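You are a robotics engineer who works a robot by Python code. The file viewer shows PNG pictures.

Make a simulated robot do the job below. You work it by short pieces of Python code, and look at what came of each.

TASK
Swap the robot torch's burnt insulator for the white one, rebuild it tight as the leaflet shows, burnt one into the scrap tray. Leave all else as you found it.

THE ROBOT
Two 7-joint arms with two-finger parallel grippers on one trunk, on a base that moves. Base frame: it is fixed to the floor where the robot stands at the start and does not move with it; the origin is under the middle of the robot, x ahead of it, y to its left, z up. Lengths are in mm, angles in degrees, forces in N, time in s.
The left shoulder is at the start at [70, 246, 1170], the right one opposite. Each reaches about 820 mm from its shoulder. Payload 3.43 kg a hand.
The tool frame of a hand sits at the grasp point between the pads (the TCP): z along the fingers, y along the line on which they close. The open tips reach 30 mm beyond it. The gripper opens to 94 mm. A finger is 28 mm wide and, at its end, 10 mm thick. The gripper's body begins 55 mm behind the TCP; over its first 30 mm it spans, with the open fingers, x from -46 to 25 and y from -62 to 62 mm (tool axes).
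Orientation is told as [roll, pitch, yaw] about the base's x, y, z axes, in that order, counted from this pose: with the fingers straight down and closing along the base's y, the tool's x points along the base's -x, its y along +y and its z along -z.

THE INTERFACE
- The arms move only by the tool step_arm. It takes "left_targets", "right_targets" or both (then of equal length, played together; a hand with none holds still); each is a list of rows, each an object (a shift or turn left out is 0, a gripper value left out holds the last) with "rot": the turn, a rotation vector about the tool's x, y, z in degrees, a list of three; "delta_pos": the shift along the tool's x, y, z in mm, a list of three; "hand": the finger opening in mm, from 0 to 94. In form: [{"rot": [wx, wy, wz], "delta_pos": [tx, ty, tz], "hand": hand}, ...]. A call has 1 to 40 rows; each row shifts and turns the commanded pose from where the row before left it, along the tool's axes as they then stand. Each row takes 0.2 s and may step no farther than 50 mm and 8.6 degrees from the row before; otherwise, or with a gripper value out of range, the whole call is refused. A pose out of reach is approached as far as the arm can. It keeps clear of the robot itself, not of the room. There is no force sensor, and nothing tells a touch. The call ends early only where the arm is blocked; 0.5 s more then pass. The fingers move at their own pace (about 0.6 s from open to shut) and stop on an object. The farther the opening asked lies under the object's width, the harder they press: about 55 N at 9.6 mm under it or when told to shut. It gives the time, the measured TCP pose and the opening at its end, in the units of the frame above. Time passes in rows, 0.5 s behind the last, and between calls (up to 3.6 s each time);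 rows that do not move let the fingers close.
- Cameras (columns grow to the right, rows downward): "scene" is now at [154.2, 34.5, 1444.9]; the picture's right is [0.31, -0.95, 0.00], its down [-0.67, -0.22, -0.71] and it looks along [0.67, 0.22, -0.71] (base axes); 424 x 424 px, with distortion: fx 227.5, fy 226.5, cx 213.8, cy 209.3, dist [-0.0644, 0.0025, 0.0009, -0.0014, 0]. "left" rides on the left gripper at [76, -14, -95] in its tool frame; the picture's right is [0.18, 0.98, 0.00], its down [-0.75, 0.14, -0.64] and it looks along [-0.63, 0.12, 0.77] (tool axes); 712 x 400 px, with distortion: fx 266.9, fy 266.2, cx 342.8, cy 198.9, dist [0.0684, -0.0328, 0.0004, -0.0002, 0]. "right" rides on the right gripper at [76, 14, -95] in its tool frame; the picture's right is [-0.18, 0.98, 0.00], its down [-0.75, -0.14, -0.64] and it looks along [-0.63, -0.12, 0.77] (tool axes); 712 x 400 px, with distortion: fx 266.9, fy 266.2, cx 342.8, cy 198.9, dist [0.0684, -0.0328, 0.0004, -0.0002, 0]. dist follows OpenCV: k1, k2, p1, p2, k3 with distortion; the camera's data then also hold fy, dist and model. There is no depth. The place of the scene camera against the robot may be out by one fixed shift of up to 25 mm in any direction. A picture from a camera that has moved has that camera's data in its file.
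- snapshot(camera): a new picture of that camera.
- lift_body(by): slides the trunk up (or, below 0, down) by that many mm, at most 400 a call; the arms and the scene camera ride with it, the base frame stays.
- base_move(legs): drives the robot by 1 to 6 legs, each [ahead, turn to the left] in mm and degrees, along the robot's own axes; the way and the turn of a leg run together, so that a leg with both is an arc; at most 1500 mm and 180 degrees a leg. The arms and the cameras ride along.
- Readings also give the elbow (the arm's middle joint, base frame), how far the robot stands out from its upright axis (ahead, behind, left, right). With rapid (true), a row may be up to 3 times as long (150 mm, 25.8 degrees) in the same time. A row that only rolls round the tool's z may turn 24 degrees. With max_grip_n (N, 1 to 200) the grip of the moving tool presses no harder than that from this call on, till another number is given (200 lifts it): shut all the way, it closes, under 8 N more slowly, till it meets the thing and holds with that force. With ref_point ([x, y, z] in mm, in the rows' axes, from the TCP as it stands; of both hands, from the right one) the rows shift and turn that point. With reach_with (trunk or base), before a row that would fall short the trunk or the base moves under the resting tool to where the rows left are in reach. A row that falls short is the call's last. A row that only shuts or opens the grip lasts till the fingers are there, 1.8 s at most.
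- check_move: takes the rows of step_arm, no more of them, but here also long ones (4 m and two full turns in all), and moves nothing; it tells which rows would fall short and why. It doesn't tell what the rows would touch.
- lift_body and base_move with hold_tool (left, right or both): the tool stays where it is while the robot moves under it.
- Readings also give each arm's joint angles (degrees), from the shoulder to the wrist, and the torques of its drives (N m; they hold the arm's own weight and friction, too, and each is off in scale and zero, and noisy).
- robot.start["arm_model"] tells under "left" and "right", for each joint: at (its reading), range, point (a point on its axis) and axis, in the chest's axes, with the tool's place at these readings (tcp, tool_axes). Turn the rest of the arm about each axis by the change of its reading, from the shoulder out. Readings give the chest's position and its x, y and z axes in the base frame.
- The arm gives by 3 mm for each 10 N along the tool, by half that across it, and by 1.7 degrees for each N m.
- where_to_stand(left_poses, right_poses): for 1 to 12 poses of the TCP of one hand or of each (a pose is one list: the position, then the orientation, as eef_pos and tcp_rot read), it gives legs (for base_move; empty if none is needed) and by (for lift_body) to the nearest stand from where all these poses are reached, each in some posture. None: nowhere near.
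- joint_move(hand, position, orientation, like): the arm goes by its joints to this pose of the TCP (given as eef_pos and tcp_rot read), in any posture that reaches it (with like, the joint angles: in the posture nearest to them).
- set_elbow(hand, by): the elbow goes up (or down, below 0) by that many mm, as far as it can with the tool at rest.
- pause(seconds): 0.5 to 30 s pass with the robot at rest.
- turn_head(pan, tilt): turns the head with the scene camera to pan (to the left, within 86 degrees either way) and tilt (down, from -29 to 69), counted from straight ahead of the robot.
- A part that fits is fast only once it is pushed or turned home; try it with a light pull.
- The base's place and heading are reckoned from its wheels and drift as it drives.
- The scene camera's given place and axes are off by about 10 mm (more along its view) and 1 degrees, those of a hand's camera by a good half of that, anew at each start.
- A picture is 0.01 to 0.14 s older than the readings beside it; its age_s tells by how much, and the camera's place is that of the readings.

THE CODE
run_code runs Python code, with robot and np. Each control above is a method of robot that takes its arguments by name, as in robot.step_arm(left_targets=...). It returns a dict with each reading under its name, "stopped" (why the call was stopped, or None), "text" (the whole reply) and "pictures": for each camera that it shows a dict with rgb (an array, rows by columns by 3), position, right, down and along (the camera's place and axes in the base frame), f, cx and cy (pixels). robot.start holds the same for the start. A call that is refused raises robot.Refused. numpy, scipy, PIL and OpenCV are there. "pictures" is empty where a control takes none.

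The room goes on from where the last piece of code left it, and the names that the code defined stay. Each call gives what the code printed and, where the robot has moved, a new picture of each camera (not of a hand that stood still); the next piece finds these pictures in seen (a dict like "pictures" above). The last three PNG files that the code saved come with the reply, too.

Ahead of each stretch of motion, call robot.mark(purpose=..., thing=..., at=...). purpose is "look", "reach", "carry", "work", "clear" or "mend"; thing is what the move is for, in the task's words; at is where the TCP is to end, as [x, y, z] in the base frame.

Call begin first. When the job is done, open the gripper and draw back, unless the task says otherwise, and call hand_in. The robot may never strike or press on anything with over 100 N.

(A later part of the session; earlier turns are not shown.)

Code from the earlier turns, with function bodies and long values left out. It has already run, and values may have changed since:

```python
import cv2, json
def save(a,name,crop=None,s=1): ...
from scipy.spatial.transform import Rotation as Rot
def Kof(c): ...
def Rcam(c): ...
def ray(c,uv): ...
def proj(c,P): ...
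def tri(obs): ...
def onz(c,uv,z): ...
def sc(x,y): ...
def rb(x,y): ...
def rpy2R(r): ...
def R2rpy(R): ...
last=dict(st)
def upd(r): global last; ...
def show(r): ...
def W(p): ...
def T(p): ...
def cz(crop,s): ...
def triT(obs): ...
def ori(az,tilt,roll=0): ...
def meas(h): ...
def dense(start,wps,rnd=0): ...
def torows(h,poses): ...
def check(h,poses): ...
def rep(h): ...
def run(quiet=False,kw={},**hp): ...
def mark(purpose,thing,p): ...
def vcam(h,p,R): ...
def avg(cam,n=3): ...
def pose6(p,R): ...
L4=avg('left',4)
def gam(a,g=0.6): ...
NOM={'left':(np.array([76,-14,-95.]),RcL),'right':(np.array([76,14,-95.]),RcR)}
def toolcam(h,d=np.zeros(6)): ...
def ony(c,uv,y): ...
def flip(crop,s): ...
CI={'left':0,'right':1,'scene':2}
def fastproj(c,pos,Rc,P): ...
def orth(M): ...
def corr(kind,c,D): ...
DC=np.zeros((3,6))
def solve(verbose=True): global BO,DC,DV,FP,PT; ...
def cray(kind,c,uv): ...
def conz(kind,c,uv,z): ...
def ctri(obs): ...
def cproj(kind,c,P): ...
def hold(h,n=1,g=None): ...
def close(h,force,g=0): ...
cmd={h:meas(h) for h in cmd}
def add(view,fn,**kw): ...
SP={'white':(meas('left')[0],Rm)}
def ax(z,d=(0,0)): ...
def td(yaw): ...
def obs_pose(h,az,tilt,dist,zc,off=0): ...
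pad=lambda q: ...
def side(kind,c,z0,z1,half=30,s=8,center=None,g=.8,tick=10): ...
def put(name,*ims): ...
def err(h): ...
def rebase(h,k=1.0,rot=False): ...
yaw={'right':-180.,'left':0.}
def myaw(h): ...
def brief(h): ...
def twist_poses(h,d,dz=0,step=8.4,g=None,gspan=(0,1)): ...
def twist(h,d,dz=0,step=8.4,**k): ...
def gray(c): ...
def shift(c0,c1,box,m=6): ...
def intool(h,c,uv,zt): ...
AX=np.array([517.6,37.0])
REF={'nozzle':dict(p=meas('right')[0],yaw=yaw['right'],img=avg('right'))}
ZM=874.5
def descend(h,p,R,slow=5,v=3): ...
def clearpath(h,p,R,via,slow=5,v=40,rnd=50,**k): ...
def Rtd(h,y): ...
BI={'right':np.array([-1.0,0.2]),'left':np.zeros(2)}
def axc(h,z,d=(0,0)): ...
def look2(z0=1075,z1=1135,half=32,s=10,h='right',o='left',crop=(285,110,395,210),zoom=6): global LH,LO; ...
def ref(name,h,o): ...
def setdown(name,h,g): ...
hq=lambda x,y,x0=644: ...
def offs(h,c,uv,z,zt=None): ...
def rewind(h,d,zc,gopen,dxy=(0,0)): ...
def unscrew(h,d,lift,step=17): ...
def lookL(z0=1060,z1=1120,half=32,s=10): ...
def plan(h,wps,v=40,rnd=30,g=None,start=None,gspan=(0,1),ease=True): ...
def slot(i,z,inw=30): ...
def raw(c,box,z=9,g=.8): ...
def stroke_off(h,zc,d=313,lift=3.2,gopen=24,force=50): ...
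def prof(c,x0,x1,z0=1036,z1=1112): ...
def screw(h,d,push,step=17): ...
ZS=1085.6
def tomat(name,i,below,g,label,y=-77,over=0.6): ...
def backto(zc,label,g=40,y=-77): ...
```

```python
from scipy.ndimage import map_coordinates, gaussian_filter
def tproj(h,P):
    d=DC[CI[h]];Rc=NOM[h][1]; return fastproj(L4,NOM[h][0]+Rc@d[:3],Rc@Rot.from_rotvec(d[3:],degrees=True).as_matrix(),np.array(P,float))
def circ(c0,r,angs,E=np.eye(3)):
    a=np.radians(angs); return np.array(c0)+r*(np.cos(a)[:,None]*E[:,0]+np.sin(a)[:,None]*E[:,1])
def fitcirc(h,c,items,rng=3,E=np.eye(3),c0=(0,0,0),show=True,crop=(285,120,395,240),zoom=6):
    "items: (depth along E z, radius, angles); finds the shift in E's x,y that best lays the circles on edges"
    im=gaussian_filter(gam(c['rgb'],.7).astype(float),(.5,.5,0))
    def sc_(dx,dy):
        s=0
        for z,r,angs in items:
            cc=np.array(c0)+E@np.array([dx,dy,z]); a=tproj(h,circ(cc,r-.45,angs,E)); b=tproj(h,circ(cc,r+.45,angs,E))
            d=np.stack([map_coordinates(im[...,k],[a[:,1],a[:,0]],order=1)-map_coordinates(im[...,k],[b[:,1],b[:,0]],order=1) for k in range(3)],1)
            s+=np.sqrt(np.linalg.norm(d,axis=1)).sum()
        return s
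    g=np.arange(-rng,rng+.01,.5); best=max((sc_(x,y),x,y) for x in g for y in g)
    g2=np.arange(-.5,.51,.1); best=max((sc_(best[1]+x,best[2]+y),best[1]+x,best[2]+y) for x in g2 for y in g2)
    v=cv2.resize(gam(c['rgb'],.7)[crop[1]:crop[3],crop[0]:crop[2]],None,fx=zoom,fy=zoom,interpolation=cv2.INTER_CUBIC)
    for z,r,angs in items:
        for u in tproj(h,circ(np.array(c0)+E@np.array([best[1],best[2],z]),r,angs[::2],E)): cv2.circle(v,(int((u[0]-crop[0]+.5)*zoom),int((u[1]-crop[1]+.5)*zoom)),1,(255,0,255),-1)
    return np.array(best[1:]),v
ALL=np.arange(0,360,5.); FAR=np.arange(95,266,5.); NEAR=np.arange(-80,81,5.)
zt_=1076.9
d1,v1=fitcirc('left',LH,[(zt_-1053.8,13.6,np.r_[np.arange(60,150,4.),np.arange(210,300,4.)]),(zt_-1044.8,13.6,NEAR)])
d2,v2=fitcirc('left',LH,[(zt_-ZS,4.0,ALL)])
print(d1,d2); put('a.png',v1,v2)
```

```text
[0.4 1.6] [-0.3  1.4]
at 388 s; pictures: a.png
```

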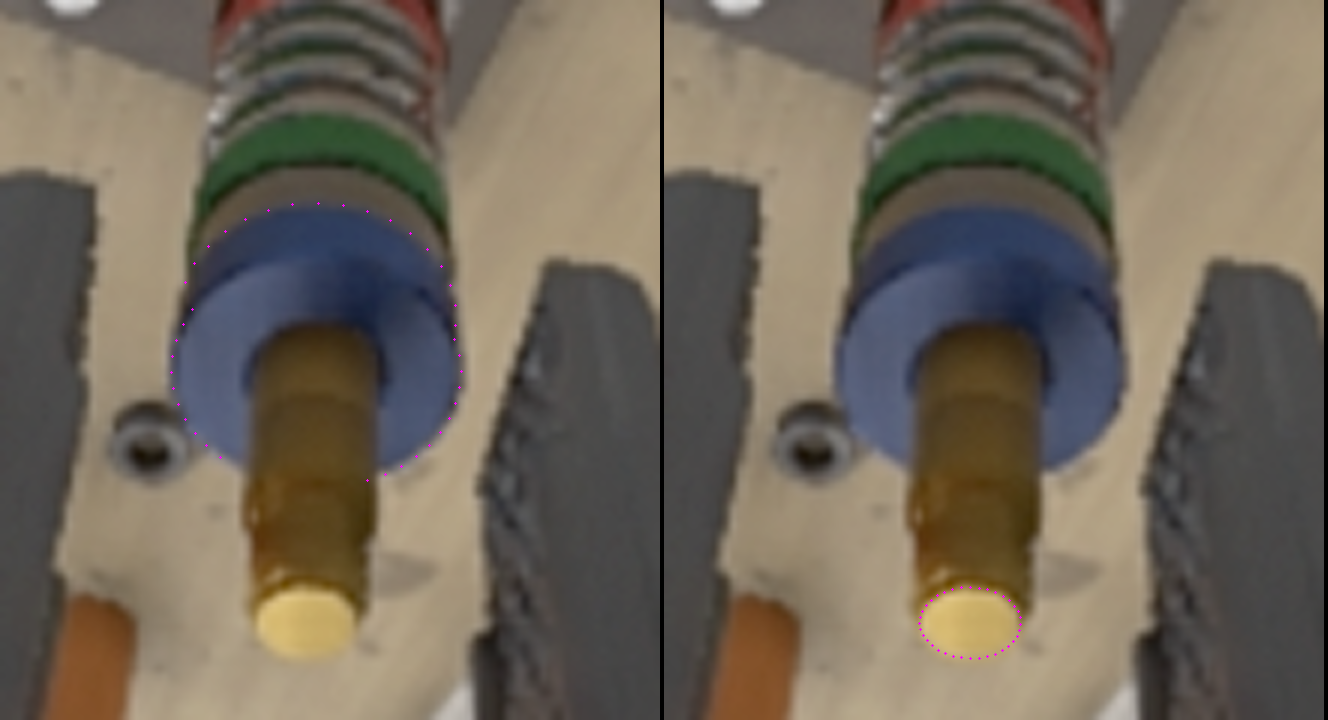

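```python
def tmove(h,d): return (cmd[h][1]@np.array([d[0],d[1],0]))[:2]
def takeoff(name,label,i,zup,force=14,corr=None):
    z=cmd['left'][0][2]; R=cmd['left'][1]
    rows=[]
    if corr is not None and np.linalg.norm(corr)>0.6:
        BI['left']=BI['left']+corr; rows=[(axc('left',z),R,None)]
    run(quiet=True,kw=dict(max_grip_n=force),left=rows+[(axc('left',z),R,0)]); brief('left'); ref(name,'left','right')
    mark('carry',label,slot(i,906))
    run(left=plan('left',[(axc('left',zup),R)],v=13))
    lookL(1015,1115,s=7); REF[name]['up']=LH; REF[name]['upo']=LO; REF[name]['upcmd']=cmd['left'][0].copy()
takeoff('blue','blue ring',3,1130,corr=tmove('left',(0,1.4)))
```

```text
l yaw -77.6 (lag -0.60) z 1077.3 (dz 1.5) xy-AX [ 1.79 -0.1 ] grip 26.5 J7 8 tq7 -0.04 tq1 12.1
left t 391.5 pos [ 518.375   36.028 1129.4  ] err [ 0.611 -1.287 -0.6  ] roterr [ 0.401 -0.098  0.6  ] grip 26.2 q [136.2, 17.5, 59.7, 92.4, -17.4, -94.5, 9.0] tq [11.89, 1.13, 9.07, -5.45, 0.07, -0.14, -0.11]
at 391 s; pictures: scene, left, a.png
```

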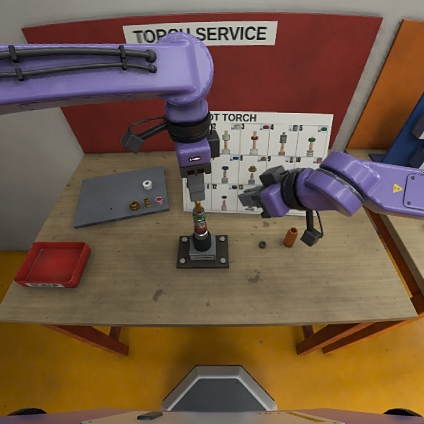

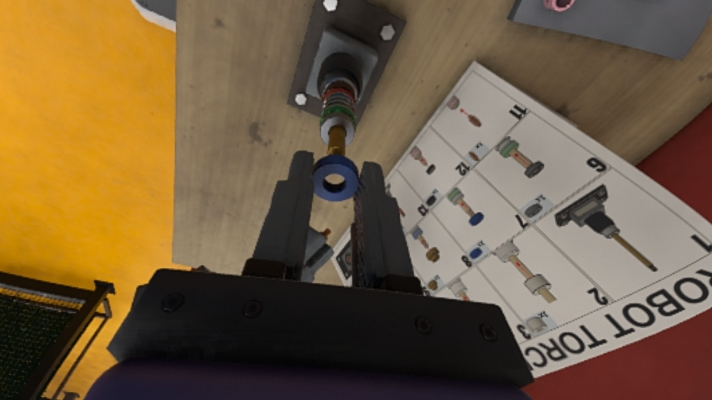

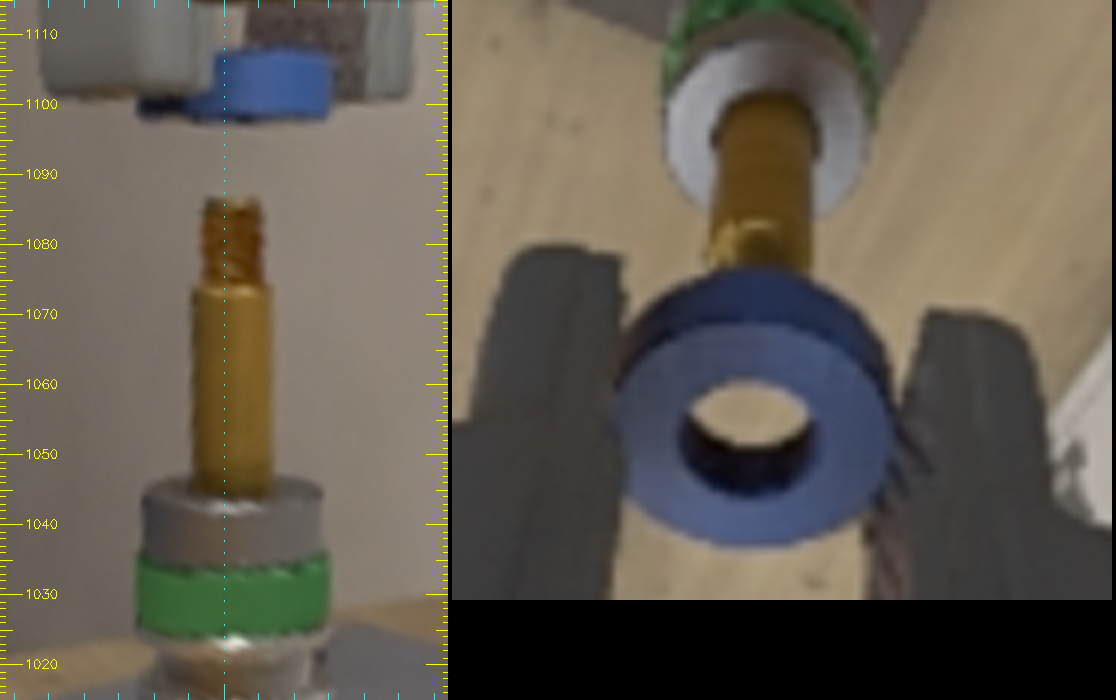

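```python
tomat('blue',3,32.2,39,'blue ring',over=0.5)
if 'blue' in SP:
    backto(1067.3,'grey ring',g=39)
    lookL(1005,1090,s=8)
    d,v=fitcirc('left',LH,[(1068.2-ZS,4.0,ALL)],crop=(285,140,395,260)); print(d); put('c.png',v)
```

```text
left t 394.7 pos [669.743 301.337 906.   ] err [ 4.745 -1.621 -0.2  ] roterr [ 0.301 -0.098  0.6  ] grip 26.2 q [103.7, 34.7, 51.0, 64.9, -41.9, -80.5, -33.3] tq [14.3, -1.26, 8.01, -2.42, 0.01, -0.08, -0.11]
blue set [669.743 301.337 906.   ] open [670.402 300.841 903.9  ] cmd [664.998 302.958 906.2  ]
left t 399.7 pos [ 518.516   36.619 1067.   ] err [ 0.752 -0.696 -0.3  ] roterr [ 0.301 -0.098  0.6  ] grip 39.3 q [131.4, 17.3, 56.8, 96.8, -26.2, -84.7, 7.8] tq [11.88, 1.52, 9.36, -4.95, 0.04, -0.16, -0.1]
[-3.5 -0.8]
at 400 s; pictures: scene, left, b.png, a.png, c.png
```

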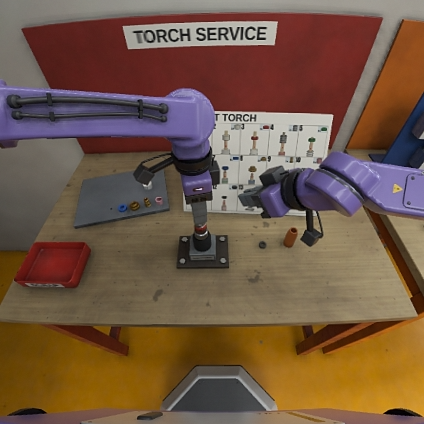

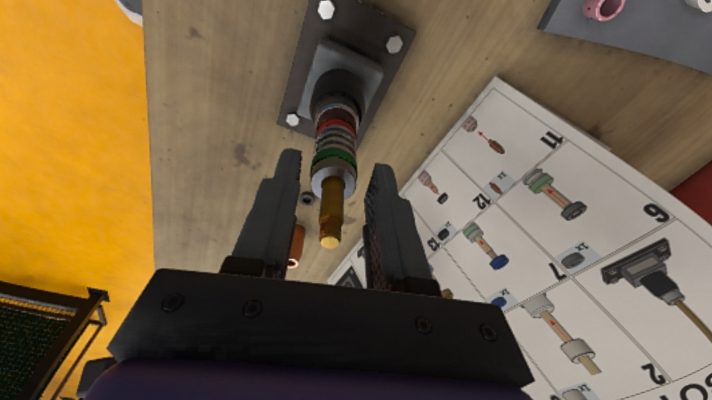

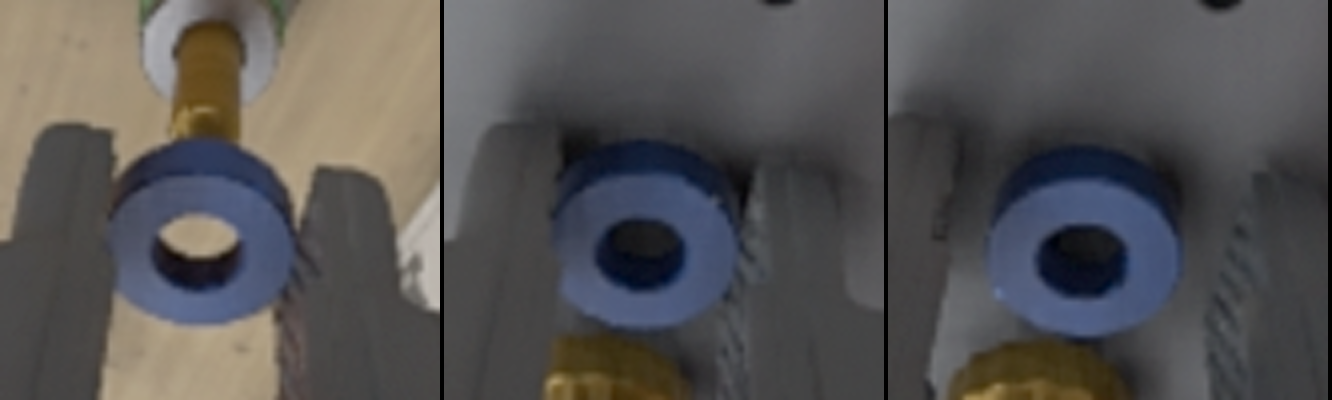

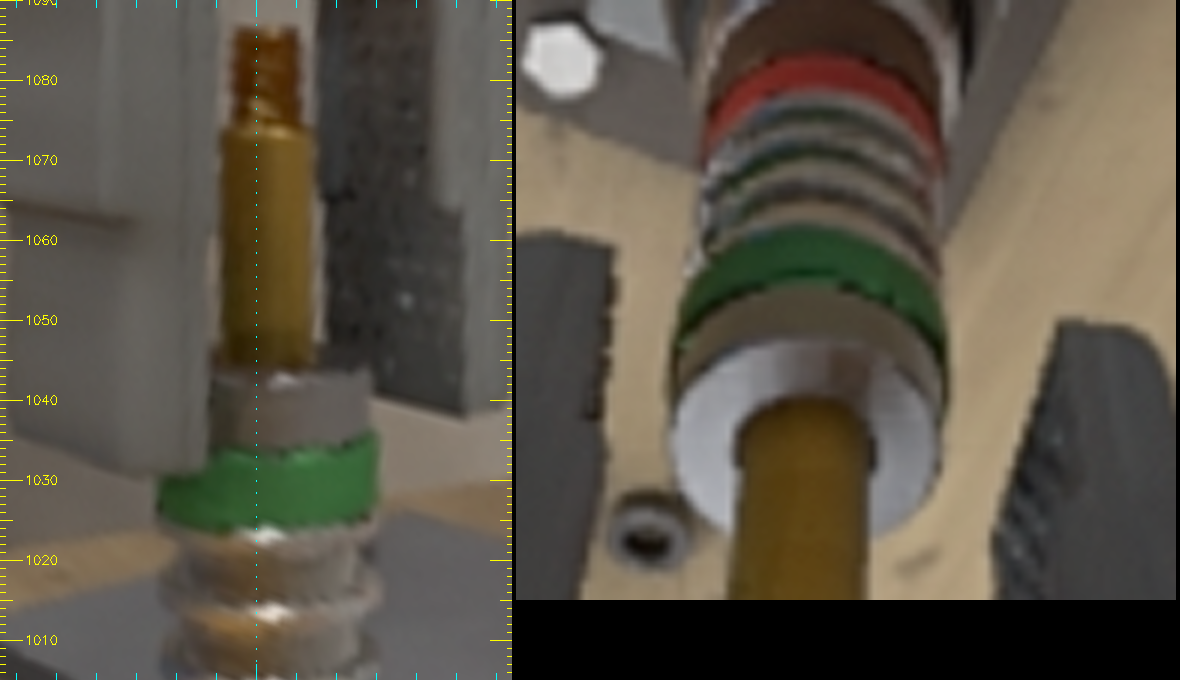

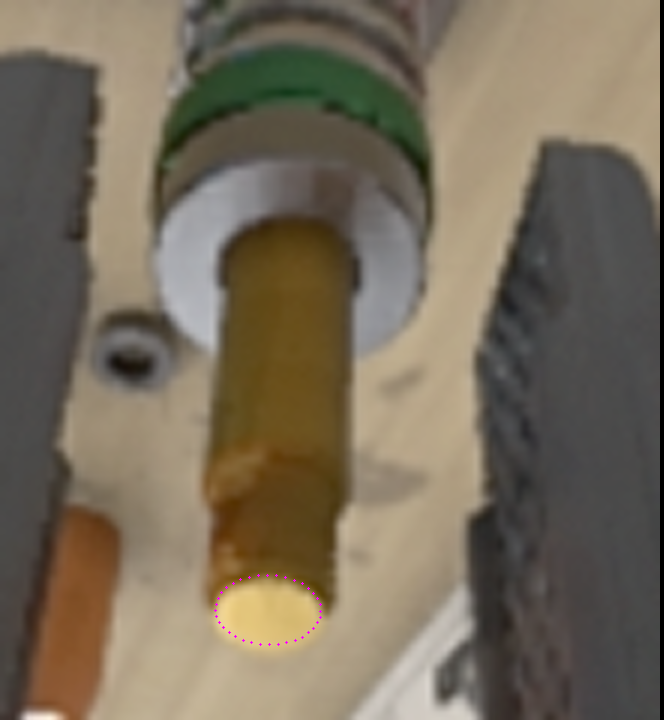

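```python
OREF=dict(REF['pink']['upo']); 
def subshift(c0,c1,box,m=4):
    x0,y0,x1,y1=box; A=gray(c0);B=gray(c1); dx,dy,v=shift(c0,c1,box,m); return np.array([dx,dy]),v
_a=cproj('right',OREF,ax(1085)); _d=AX-corr('right',OREF,DC)[0][:2]; _d/=np.linalg.norm(_d); RTO=np.array([_d[1],-_d[0]])
OFF0=(cproj('right',OREF,ax(1085,-0.9*RTO))-_a)[0]
def fixobs(c,box=(405,4,480,40)):
    s,v=subshift(OREF,c,box); o=dict(OREF); o['rgb']=c['rgb']; o['cx']=OREF['cx']+s[0]+OFF0[0]; o['cy']=OREF['cy']+s[1]+OFF0[1]; o['q']=(s,v); return o
def edgescore(im,uv,nrm,w=.7):
    a=uv+nrm*w;b=uv-nrm*w
    d=np.stack([map_coordinates(im[...,k],[a[:,1],a[:,0]],order=1)-map_coordinates(im[...,k],[b[:,1],b[:,0]],order=1) for k in range(3)],1)
    return np.sqrt(np.linalg.norm(d,axis=1)).sum()
def fingerz(o,z0,R,g,xy=(0,0)):
    "true TCP height from the far finger's lower edges"
    im=gaussian_filter(gam(o['rgb'],.7).astype(float),(.5,.5,0)); pos=corr('right',o,DC)[0]
    t=R.T@(pos-ax(z0)); sy=-np.sign(t[1]); sx=np.sign(t[0])
    pts=np.array([[sx*x,sy*(g/2+.9),29.7] for x in np.arange(5,13,1.)]+[[sx*13.5,sy*(g/2+.9+y),29.7] for y in np.arange(.5,5,.5)])
    best=max((edgescore(im,cproj('right',o,ax(z,xy)+pts@R.T),np.array([0,1.])),z) for z in np.arange(z0-4,z0+4,.1))
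    return best[1],ax(best[1],xy)+pts@R.T
def mark_on(im,o,P,z1,half,s,kind='right',col=(255,0,255)):
    pos=corr(kind,o,DC)[0]; d=AX-pos[:2]; D=np.linalg.norm(d); d/=D; rt=np.array([d[1],-d[0]])
    for p in np.atleast_2d(P):
        v=p-pos; k=D/(v[:2]@d); q=pos+v*k; cv2.circle(im,(int(((q[:2]-AX)@rt+half)*s),int((z1-q[2])*s)),1,col,-1)
    return im
def lookL(z0=1060,z1=1120,half=32,s=8,fz=True,crop=(285,120,395,250),zoom=5):
    global LO,LH,ZTRUE
    LO=fixobs(avg('right'));LH=avg('left'); a=side('right',LO,z0,z1,half,s)
    if fz:
        ZTRUE,P=fingerz(LO,cmd['left'][0][2],cmd['left'][1],last['left_grip_width']); mark_on(a,LO,P,z1,half,s); print('true TCP z %.1f  cmd %.1f  read %.1f'%(ZTRUE,cmd['left'][0][2],meas('left')[0][2]),LO['q'])
    put('a.png',a,cv2.resize(gam(LH['rgb'],.8)[crop[1]:crop[3],crop[0]:crop[2]],None,fx=zoom,fy=zoom,interpolation=cv2.INTER_CUBIC))
lookL(965,1092,s=8)
d,v=fitcirc('left',LH,[(ZTRUE-ZS,3.9,ALL)],crop=(285,140,395,260)); print(d)
o=fixobs(REF['blue']['oimg']); print('blue grip z',fingerz(o,1076,td(-77),26.5)[0]); o=fixobs(REF['blue']['upo']); print('blue up z',fingerz(o,1130,td(-77),26.5)[0])
```

```text
true TCP z 1066.0  cmd 1067.3  read 1067.0 (array([-0.25 ,  0.375]), 0.99)
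[-1.5 -1. ]
blue grip z 1077.2999999999952
blue up z 1129.299999999997
at 400 s; pictures: a.png
```

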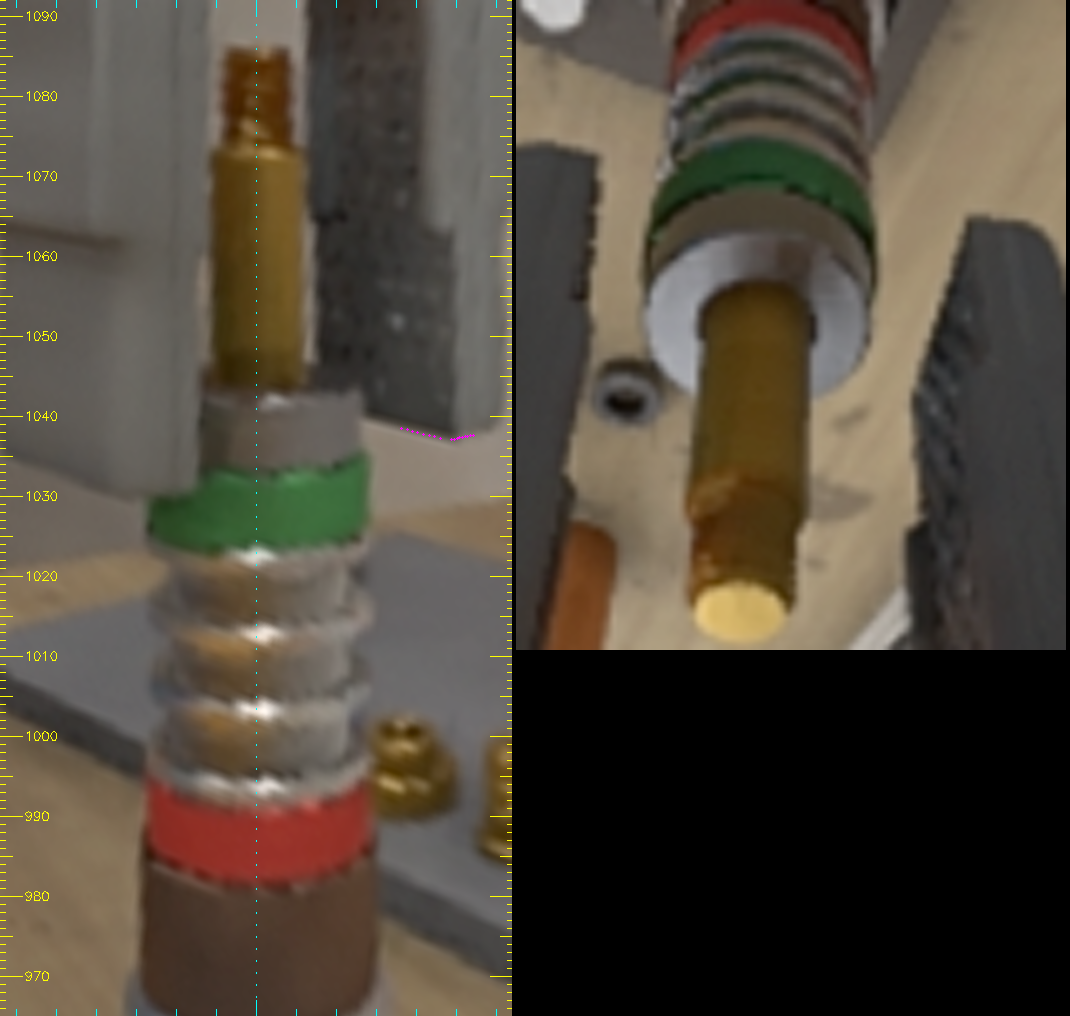

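```python
BI['left']=BI['left']+tmove('left',d*0.8); print(BI)
run(quiet=True,left=[(axc('left',1069.6),td(-77),None)])
lookL(1010,1092,s=8)
if ZTRUE>1067.1:
    takeoff('grey','grey ring',4,1130)
```

```text
{'right': array([0. , 0.6]), 'left': array([-0.345, -1.034])}
true TCP z 1069.0  cmd 1069.6  read 1070.0 (array([-0.25,  0.25]), 0.99)
l yaw -77.6 (lag -0.60) z 1069.5 (dz -0.1) xy-AX [ 1.16 -1.35] grip 24.4 J7 8 tq7 -0.05 tq1 11.9
left t 403.5 pos [ 519.193   35.139 1130.1  ] err [ 1.939 -0.827  0.1  ] roterr [ 0.301 -0.098  0.6  ] grip 24.4 q [136.3, 17.2, 59.3, 92.2, -17.3, -94.1, 8.7] tq [12.02, 1.14, 8.72, -5.85, 0.08, -0.15, -0.06]
true TCP z 1128.9  cmd 1130.0  read 1130.1 (array([-0.125,  0.375]), 0.99)
at 403 s; pictures: scene, left, a.png
```

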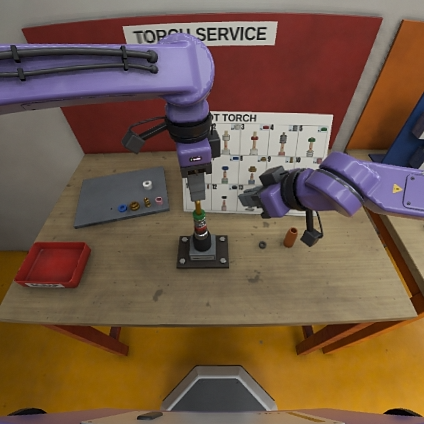

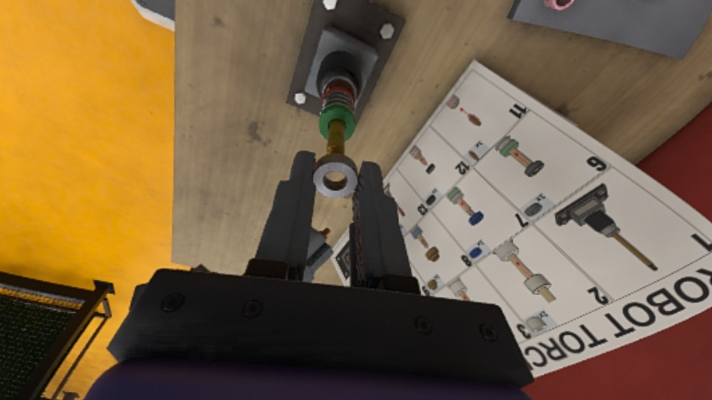

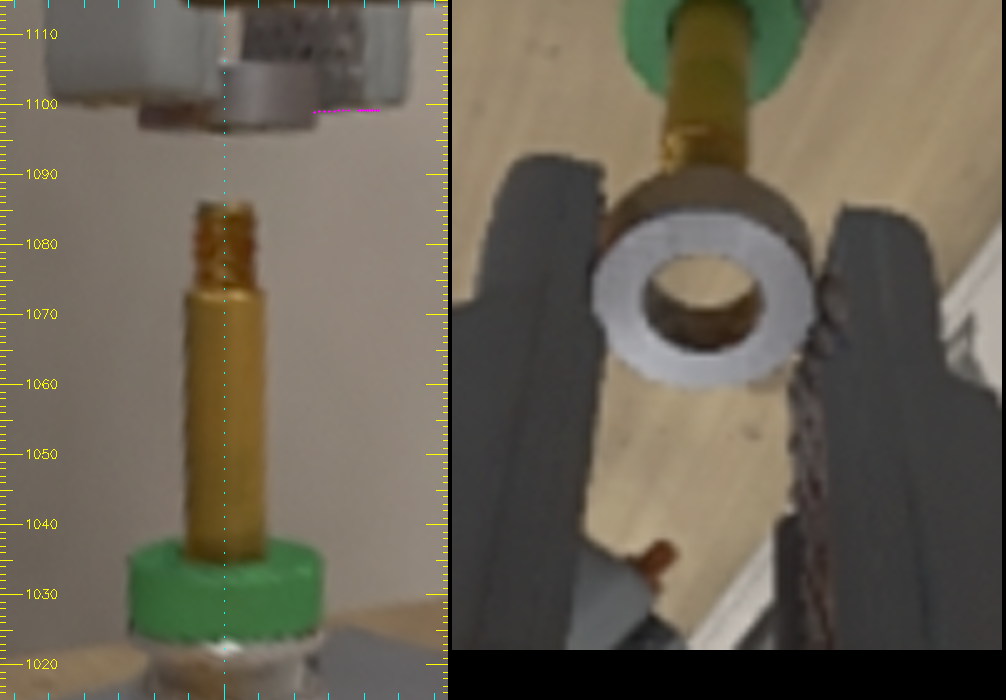

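```python
tomat('grey',4,33.2,37,'grey ring',over=0.3)
if 'grey' in SP:
    backto(1060.3,'green ring',g=40)
    lookL(990,1092,s=8)
    d,v=fitcirc('left',LH,[(ZTRUE-ZS,3.9,ALL)],crop=(285,150,395,270)); print(d); put('c.png',v)
```

```text
left t 407.0 pos [660.252 341.061 907.9  ] err [ 4.294 -0.857  0.5  ] roterr [ 0.301 -0.098  0.6  ] grip 24.4 q [104.2, 40.0, 51.1, 66.5, -43.5, -80.8, -36.3] tq [14.1, -1.65, 9.62, -3.3, -0.03, -0.02, -0.11]
grey set [660.252 341.061 907.9  ] open [660.33  341.245 907.6  ] cmd [655.958 341.918 907.4  ]
left t 411.5 pos [ 516.292   34.953 1061.4  ] err [-0.962 -1.013  1.1  ] roterr [ 0.001 -0.1    0.8  ] grip 39.6 q [130.8, 17.5, 57.0, 97.5, -27.4, -84.0, 8.4] tq [11.62, 1.6, 9.03, -4.38, -0.08, -0.02, -0.06]
true TCP z 1060.7  cmd 1060.3  read 1061.4 (array([-0.125,  0.375]), 0.99)
[-1.4  1.2]
at 412 s; pictures: scene, left, b.png, a.png, c.png
```

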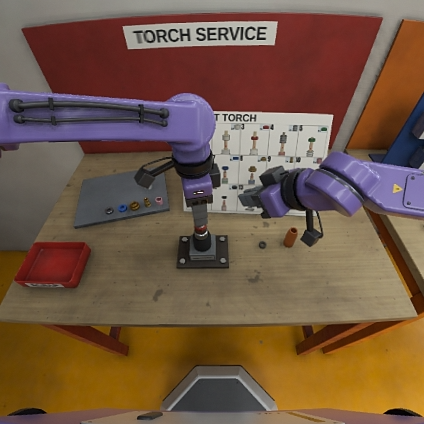

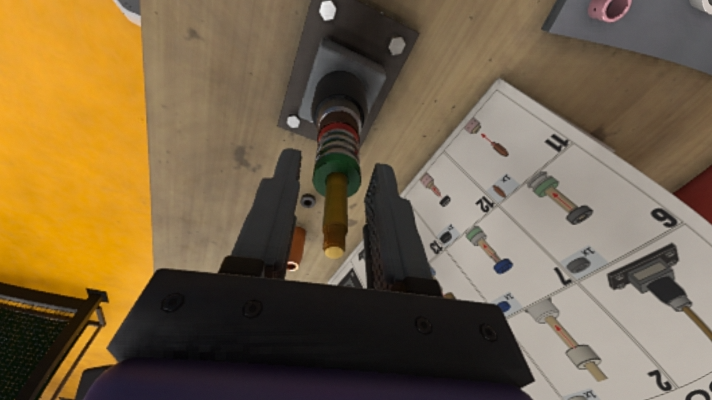

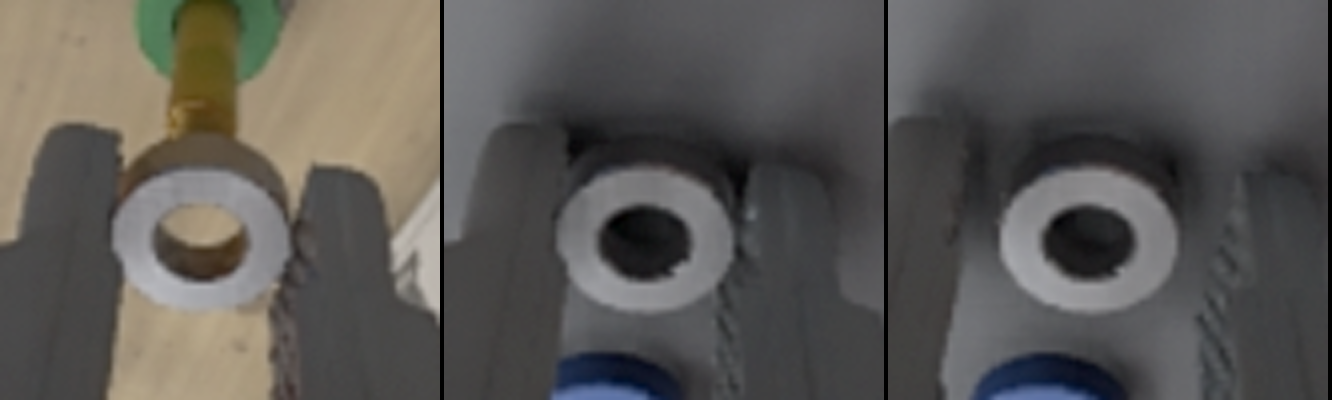

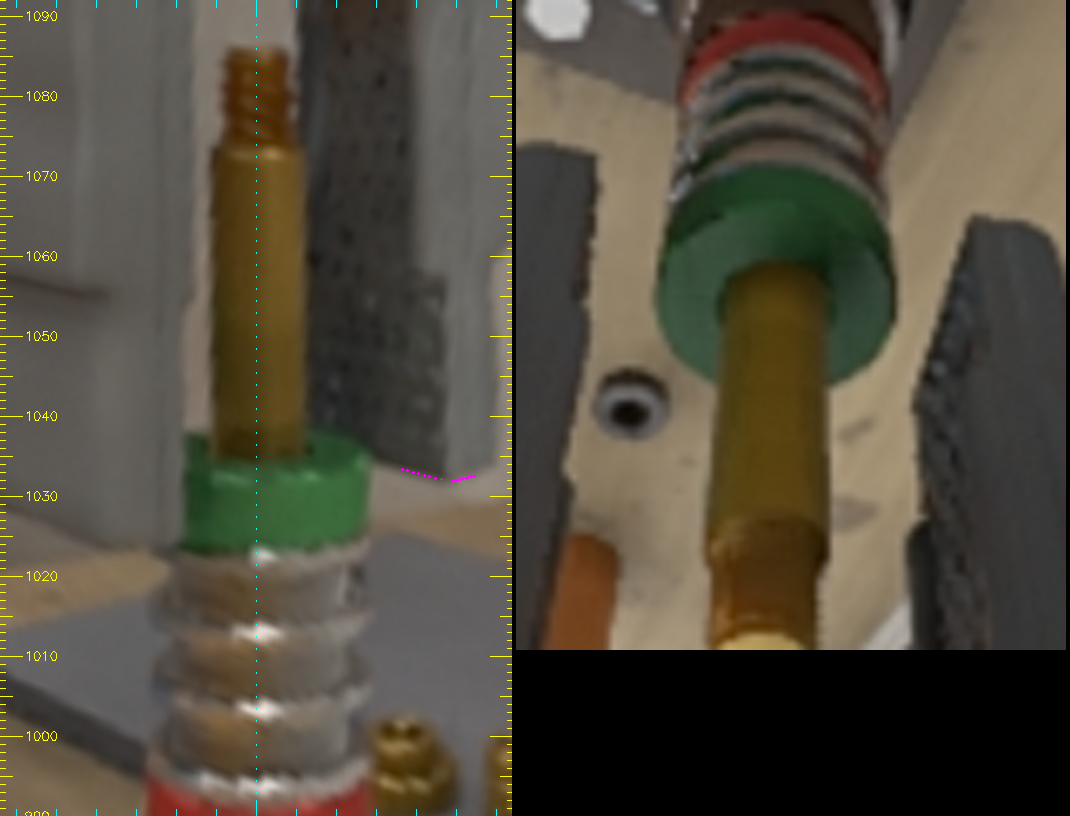

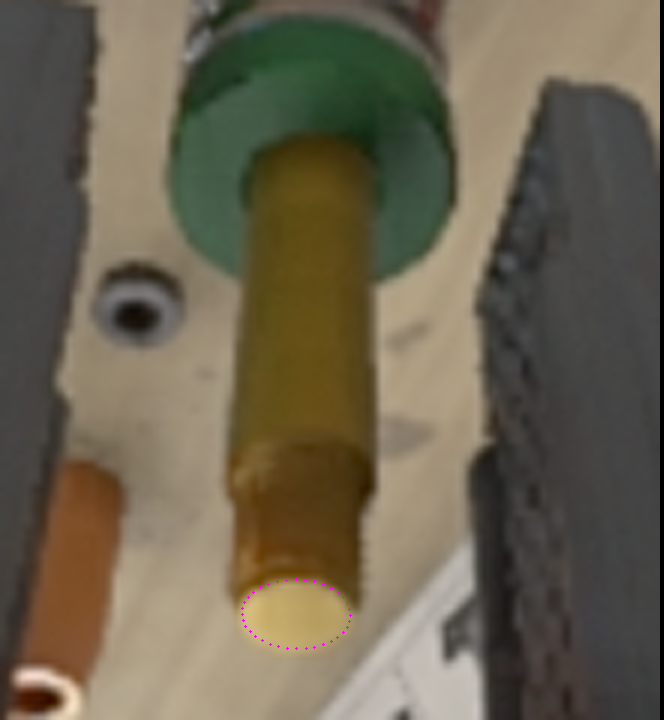

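```python
def takeoff(name,label,i,zup,force=14,corr=(0,0),dz=0):
    z=cmd['left'][0][2]+dz; R=cmd['left'][1]; BI['left']=BI['left']+corr
    rows=[(axc('left',z),R,None)] if np.linalg.norm(axc('left',z)-cmd['left'][0])>0.05 else []
    run(quiet=True,kw=dict(max_grip_n=force),left=rows+[(axc('left',z),R,0)]); brief('left'); ref(name,'left','right')
    mark('carry',label,slot(i,906))
    run(left=plan('left',[(axc('left',zup),R)],v=13))
    lookL(985,1115,s=7); REF[name]['up']=LH; REF[name]['upo']=LO; REF[name]['upcmd']=cmd['left'][0].copy()
takeoff('green','green ring',5,1130,corr=tmove('left',(-0.9,1.2)),dz=-1.2)
```

```text
l yaw -77.8 (lag -0.80) z 1059.8 (dz 0.7) xy-AX [ 0.21 -0.52] grip 26.8 J7 8 tq7 -0.02 tq1 11.9
left t 414.7 pos [ 519.03    36.294 1131.   ] err [0.404 0.935 1.   ] roterr [ 0.101 -0.099  0.8  ] grip 26.1 q [136.2, 17.2, 59.6, 92.0, -17.4, -94.5, 8.9] tq [12.1, 1.07, 8.95, -5.21, 0.07, -0.2, -0.06]
true TCP z 1130.1  cmd 1130.0  read 1131.0 (array([0.  , 0.25]), 0.99)
at 415 s; pictures: scene, left, a.png
```

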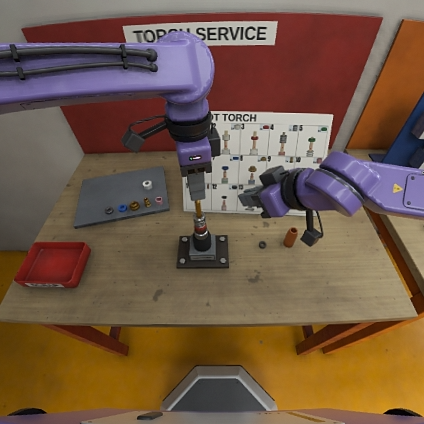

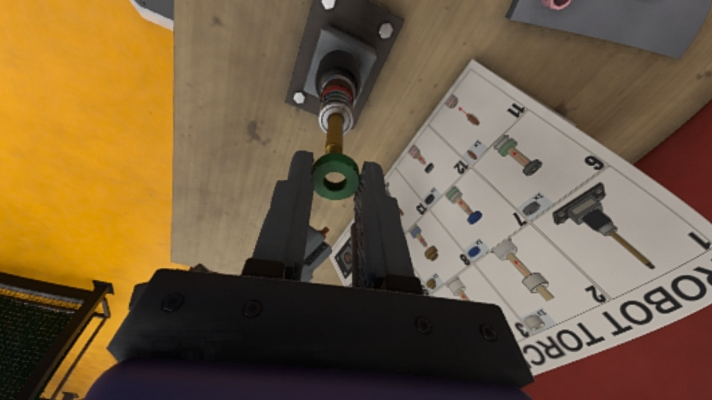

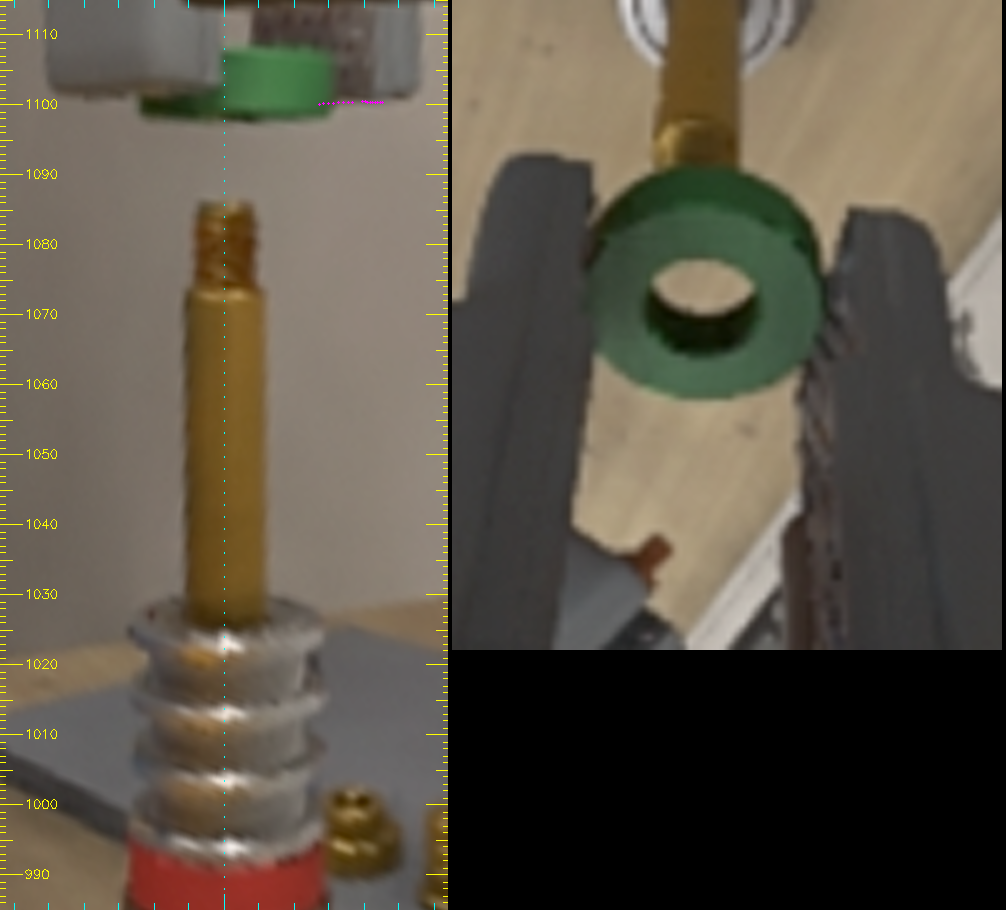

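```python
tomat('green',5,32.2,39,'green ring',over=0.3)
if 'green' in SP:
    BI['left']=np.array([0.0,-0.7])
    backto(1040,'ribbed sleeve',g=40)
    lookL(975,1092,s=8)
    d,v=fitcirc('left',LH,[(ZTRUE-1027,13.5,np.r_[np.arange(60,150,4.),np.arange(210,300,4.)])]); print(d); put('c.png',v)
```

```text
left t 418.3 pos [651.691 378.872 906.3  ] err [ 4.773 -2.006 -0.1  ] roterr [ 0.101 -0.099  0.8  ] grip 26.1 q [105.5, 44.4, 49.9, 67.2, -43.8, -81.1, -40.0] tq [13.8, -2.28, 9.46, -2.66, -0.08, -0.04, -0.07]
green set [651.691 378.872 906.3  ] open [650.215 377.433 906.3  ] cmd [646.918 380.878 906.4  ]
left t 423.4 pos [ 518.434   37.196 1040.6  ] err [0.834 0.896 0.6  ] roterr [0.3   0.101 0.5  ] grip 40.9 q [129.3, 17.0, 55.6, 98.0, -29.5, -81.1, 7.6] tq [11.63, 1.0, 9.11, -4.86, -0.05, -0.02, -0.11]
true TCP z 1040.5  cmd 1040.0  read 1040.6 (array([-0.375,  0.375]), 0.99)
[-0.9 -0.3]
at 423 s; pictures: scene, left, b.png, a.png, c.png
```

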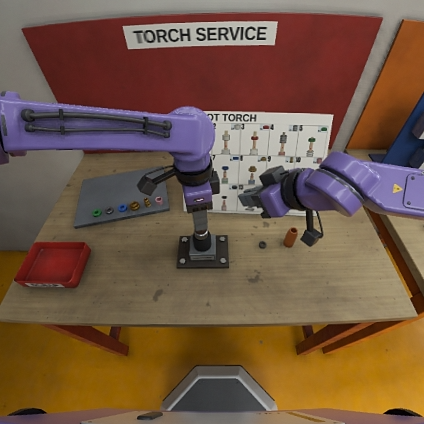

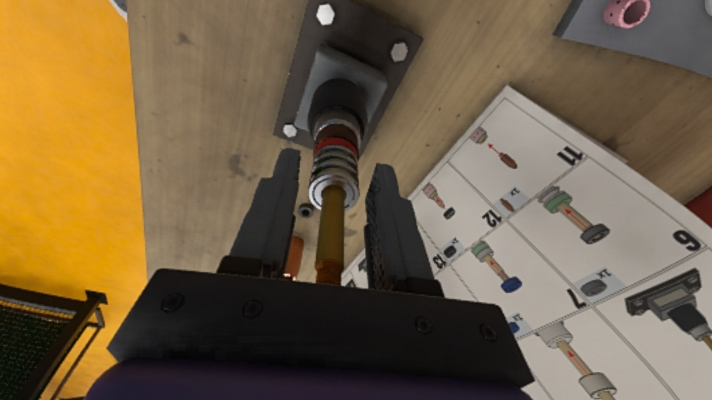

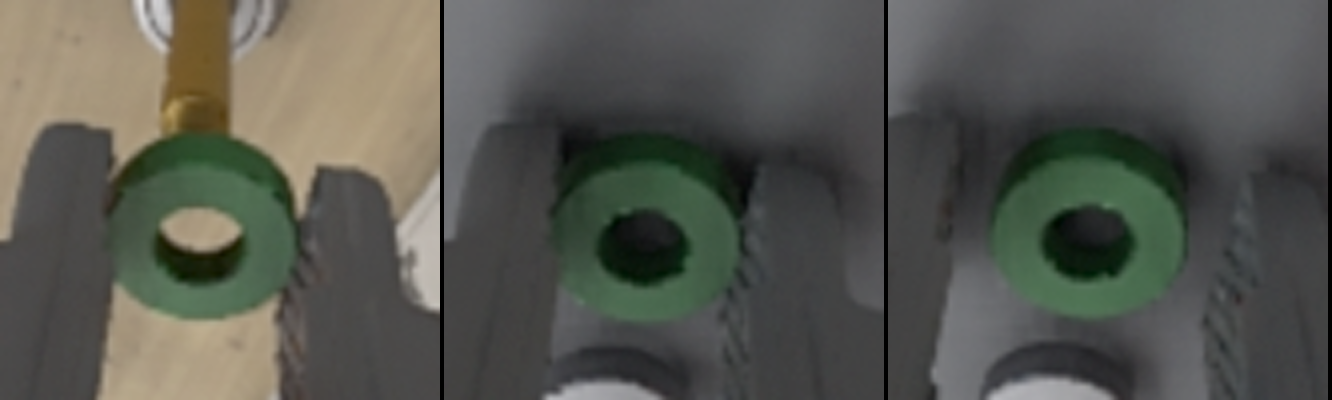

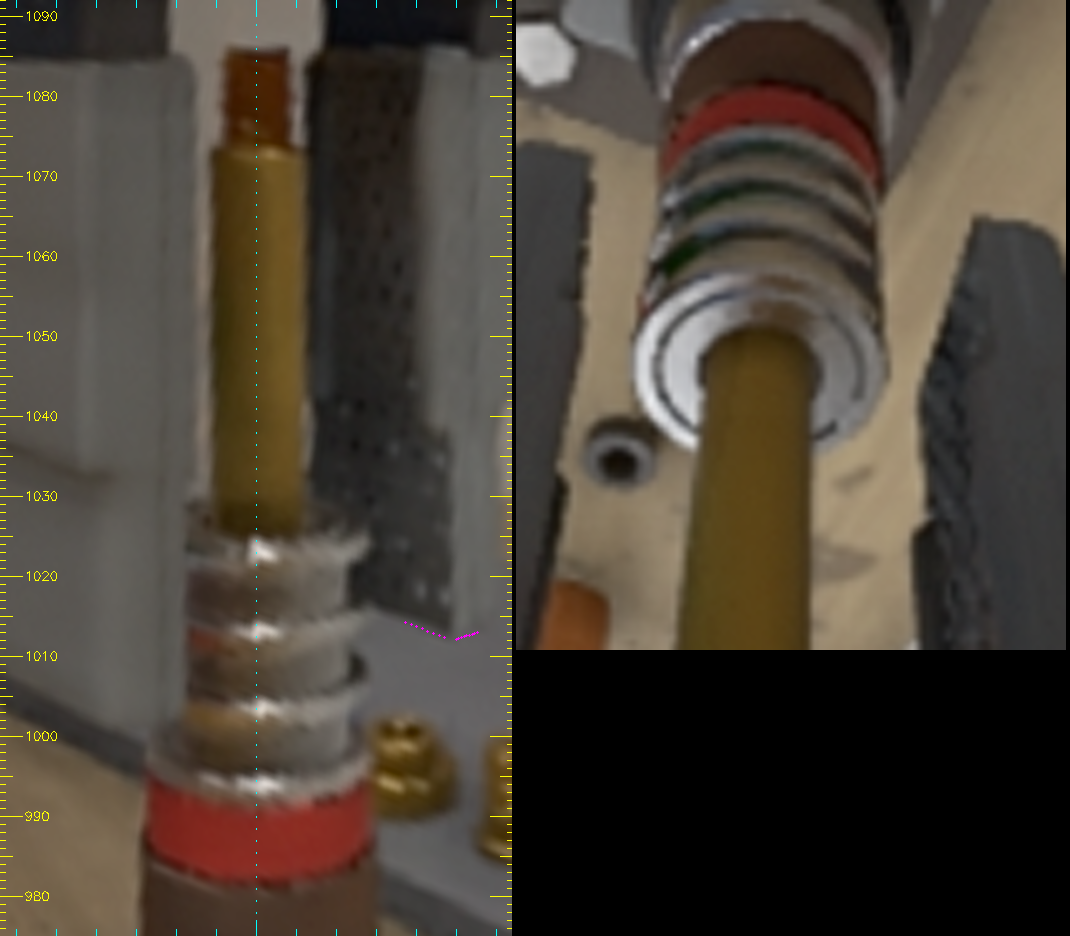

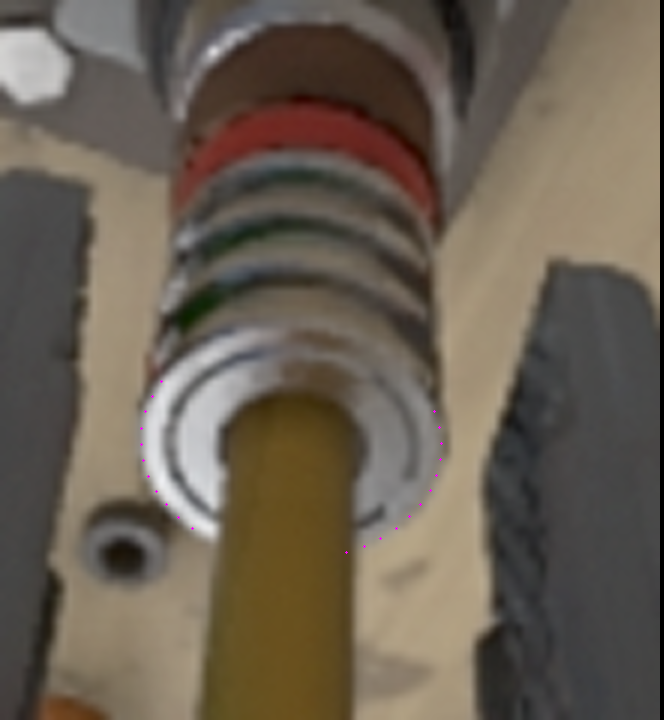

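```python
takeoff('sleeve','ribbed sleeve',6,1140,force=18,corr=tmove('left',(-0.5,-0.3)))
```

```text
l yaw -77.5 (lag -0.50) z 1041.9 (dz 1.9) xy-AX [ 0.78 -0.43] grip 26.8 J7 8 tq7 -0.08 tq1 11.8
left t 427.3 pos [ 518.719   35.557 1142.4  ] err [ 1.298 -0.189  2.4  ] roterr [0.3   0.101 0.5  ] grip 26.8 q [137.0, 17.0, 59.9, 91.2, -15.7, -96.0, 9.3] tq [12.09, 1.38, 8.57, -5.77, 0.08, -0.14, -0.08]
true TCP z 1139.9  cmd 1140.0  read 1142.4 (array([-0.125,  0.5  ]), 0.99)
at 427 s; pictures: scene, left, a.png
```

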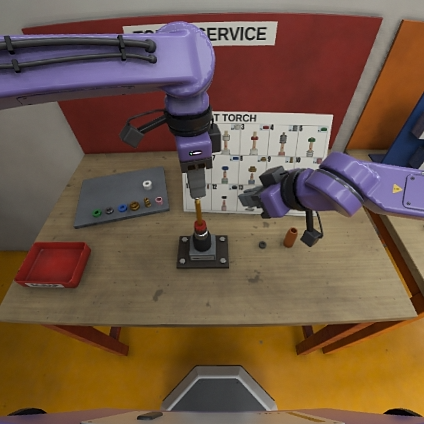

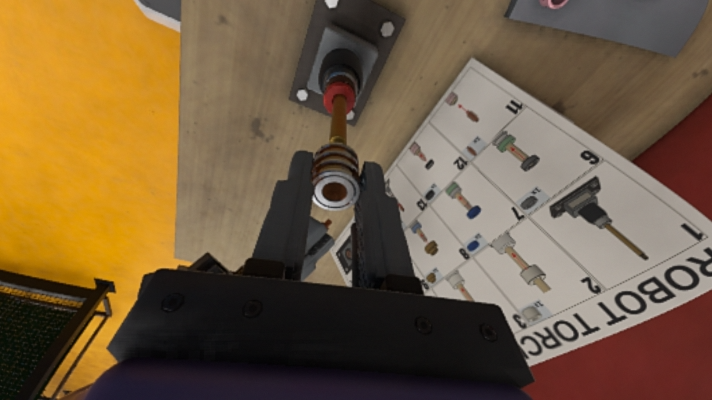

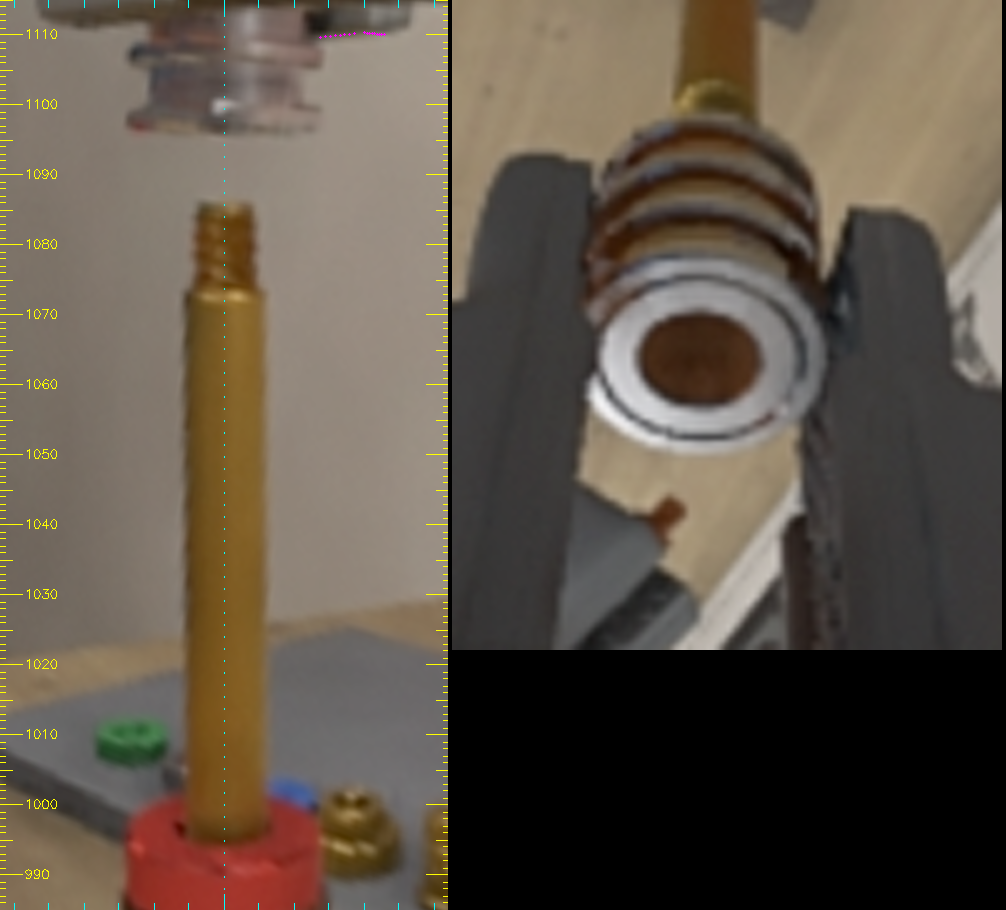

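```python
tomat('sleeve',6,43.7,40,'ribbed sleeve',over=0.3)
AZ=-40; Rt=ori(AZ,45); DH=np.array([np.cos(np.radians(AZ)),np.sin(np.radians(AZ))]); DL=np.array([-DH[1],DH[0]])
BT=np.array([0.,-0.5])
def axt(z,h=11.2,d=(0,0)): return ax(z,BT-h*DH+np.array(d))
if 'sleeve' in SP:
    p=cmd['left'][0]; pg=axt(1021.5)
    ps=plan('left',[(p+[0,0,75],td(-77)),([520,260,1080],ori(-52,62)),(pg-75*Rt[:,2],Rt),(pg-35*Rt[:,2],Rt)],rnd=35,v=42,g=44,gspan=(.3,1))+plan('left',[(pg,Rt)],v=14,start=(pg-35*Rt[:,2],Rt))
    t=robot.check_move(left_targets=torows('left',ps))['text']; print(t)
    if 'every row' in t:
        mark('reach','red ring',pg); run(left=ps)
        lookL(960,1095,half=45,s=7,fz=False,crop=(280,110,400,250))
```

```text
left t 431.3 pos [643.735 416.319 918.4  ] err [ 5.857 -3.519  0.5  ] roterr [0.299 0.201 0.499] grip 26.8 q [106.9, 48.1, 49.4, 66.3, -43.2, -83.4, -43.5] tq [13.59, -3.28, 10.06, -3.35, -0.02, -0.05, -0.08]
sleeve set [643.735 416.319 918.4  ] open [643.944 416.557 918.2  ] cmd [637.878 419.838 917.9  ]
every row is in reach
left t 436.0 pos [ 510.74   44.68 1022.9 ] err [1.72  0.981 1.4  ] roterr [0.453 0.1   0.354] grip 43.7 q [124.1, 43.6, 54.5, 131.8, -111.5, -43.6, 78.3] tq [9.49, -1.48, 10.7, -2.05, -0.34, 0.09, 0.0]
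at 436 s; pictures: scene, left, b.png, a.png
```

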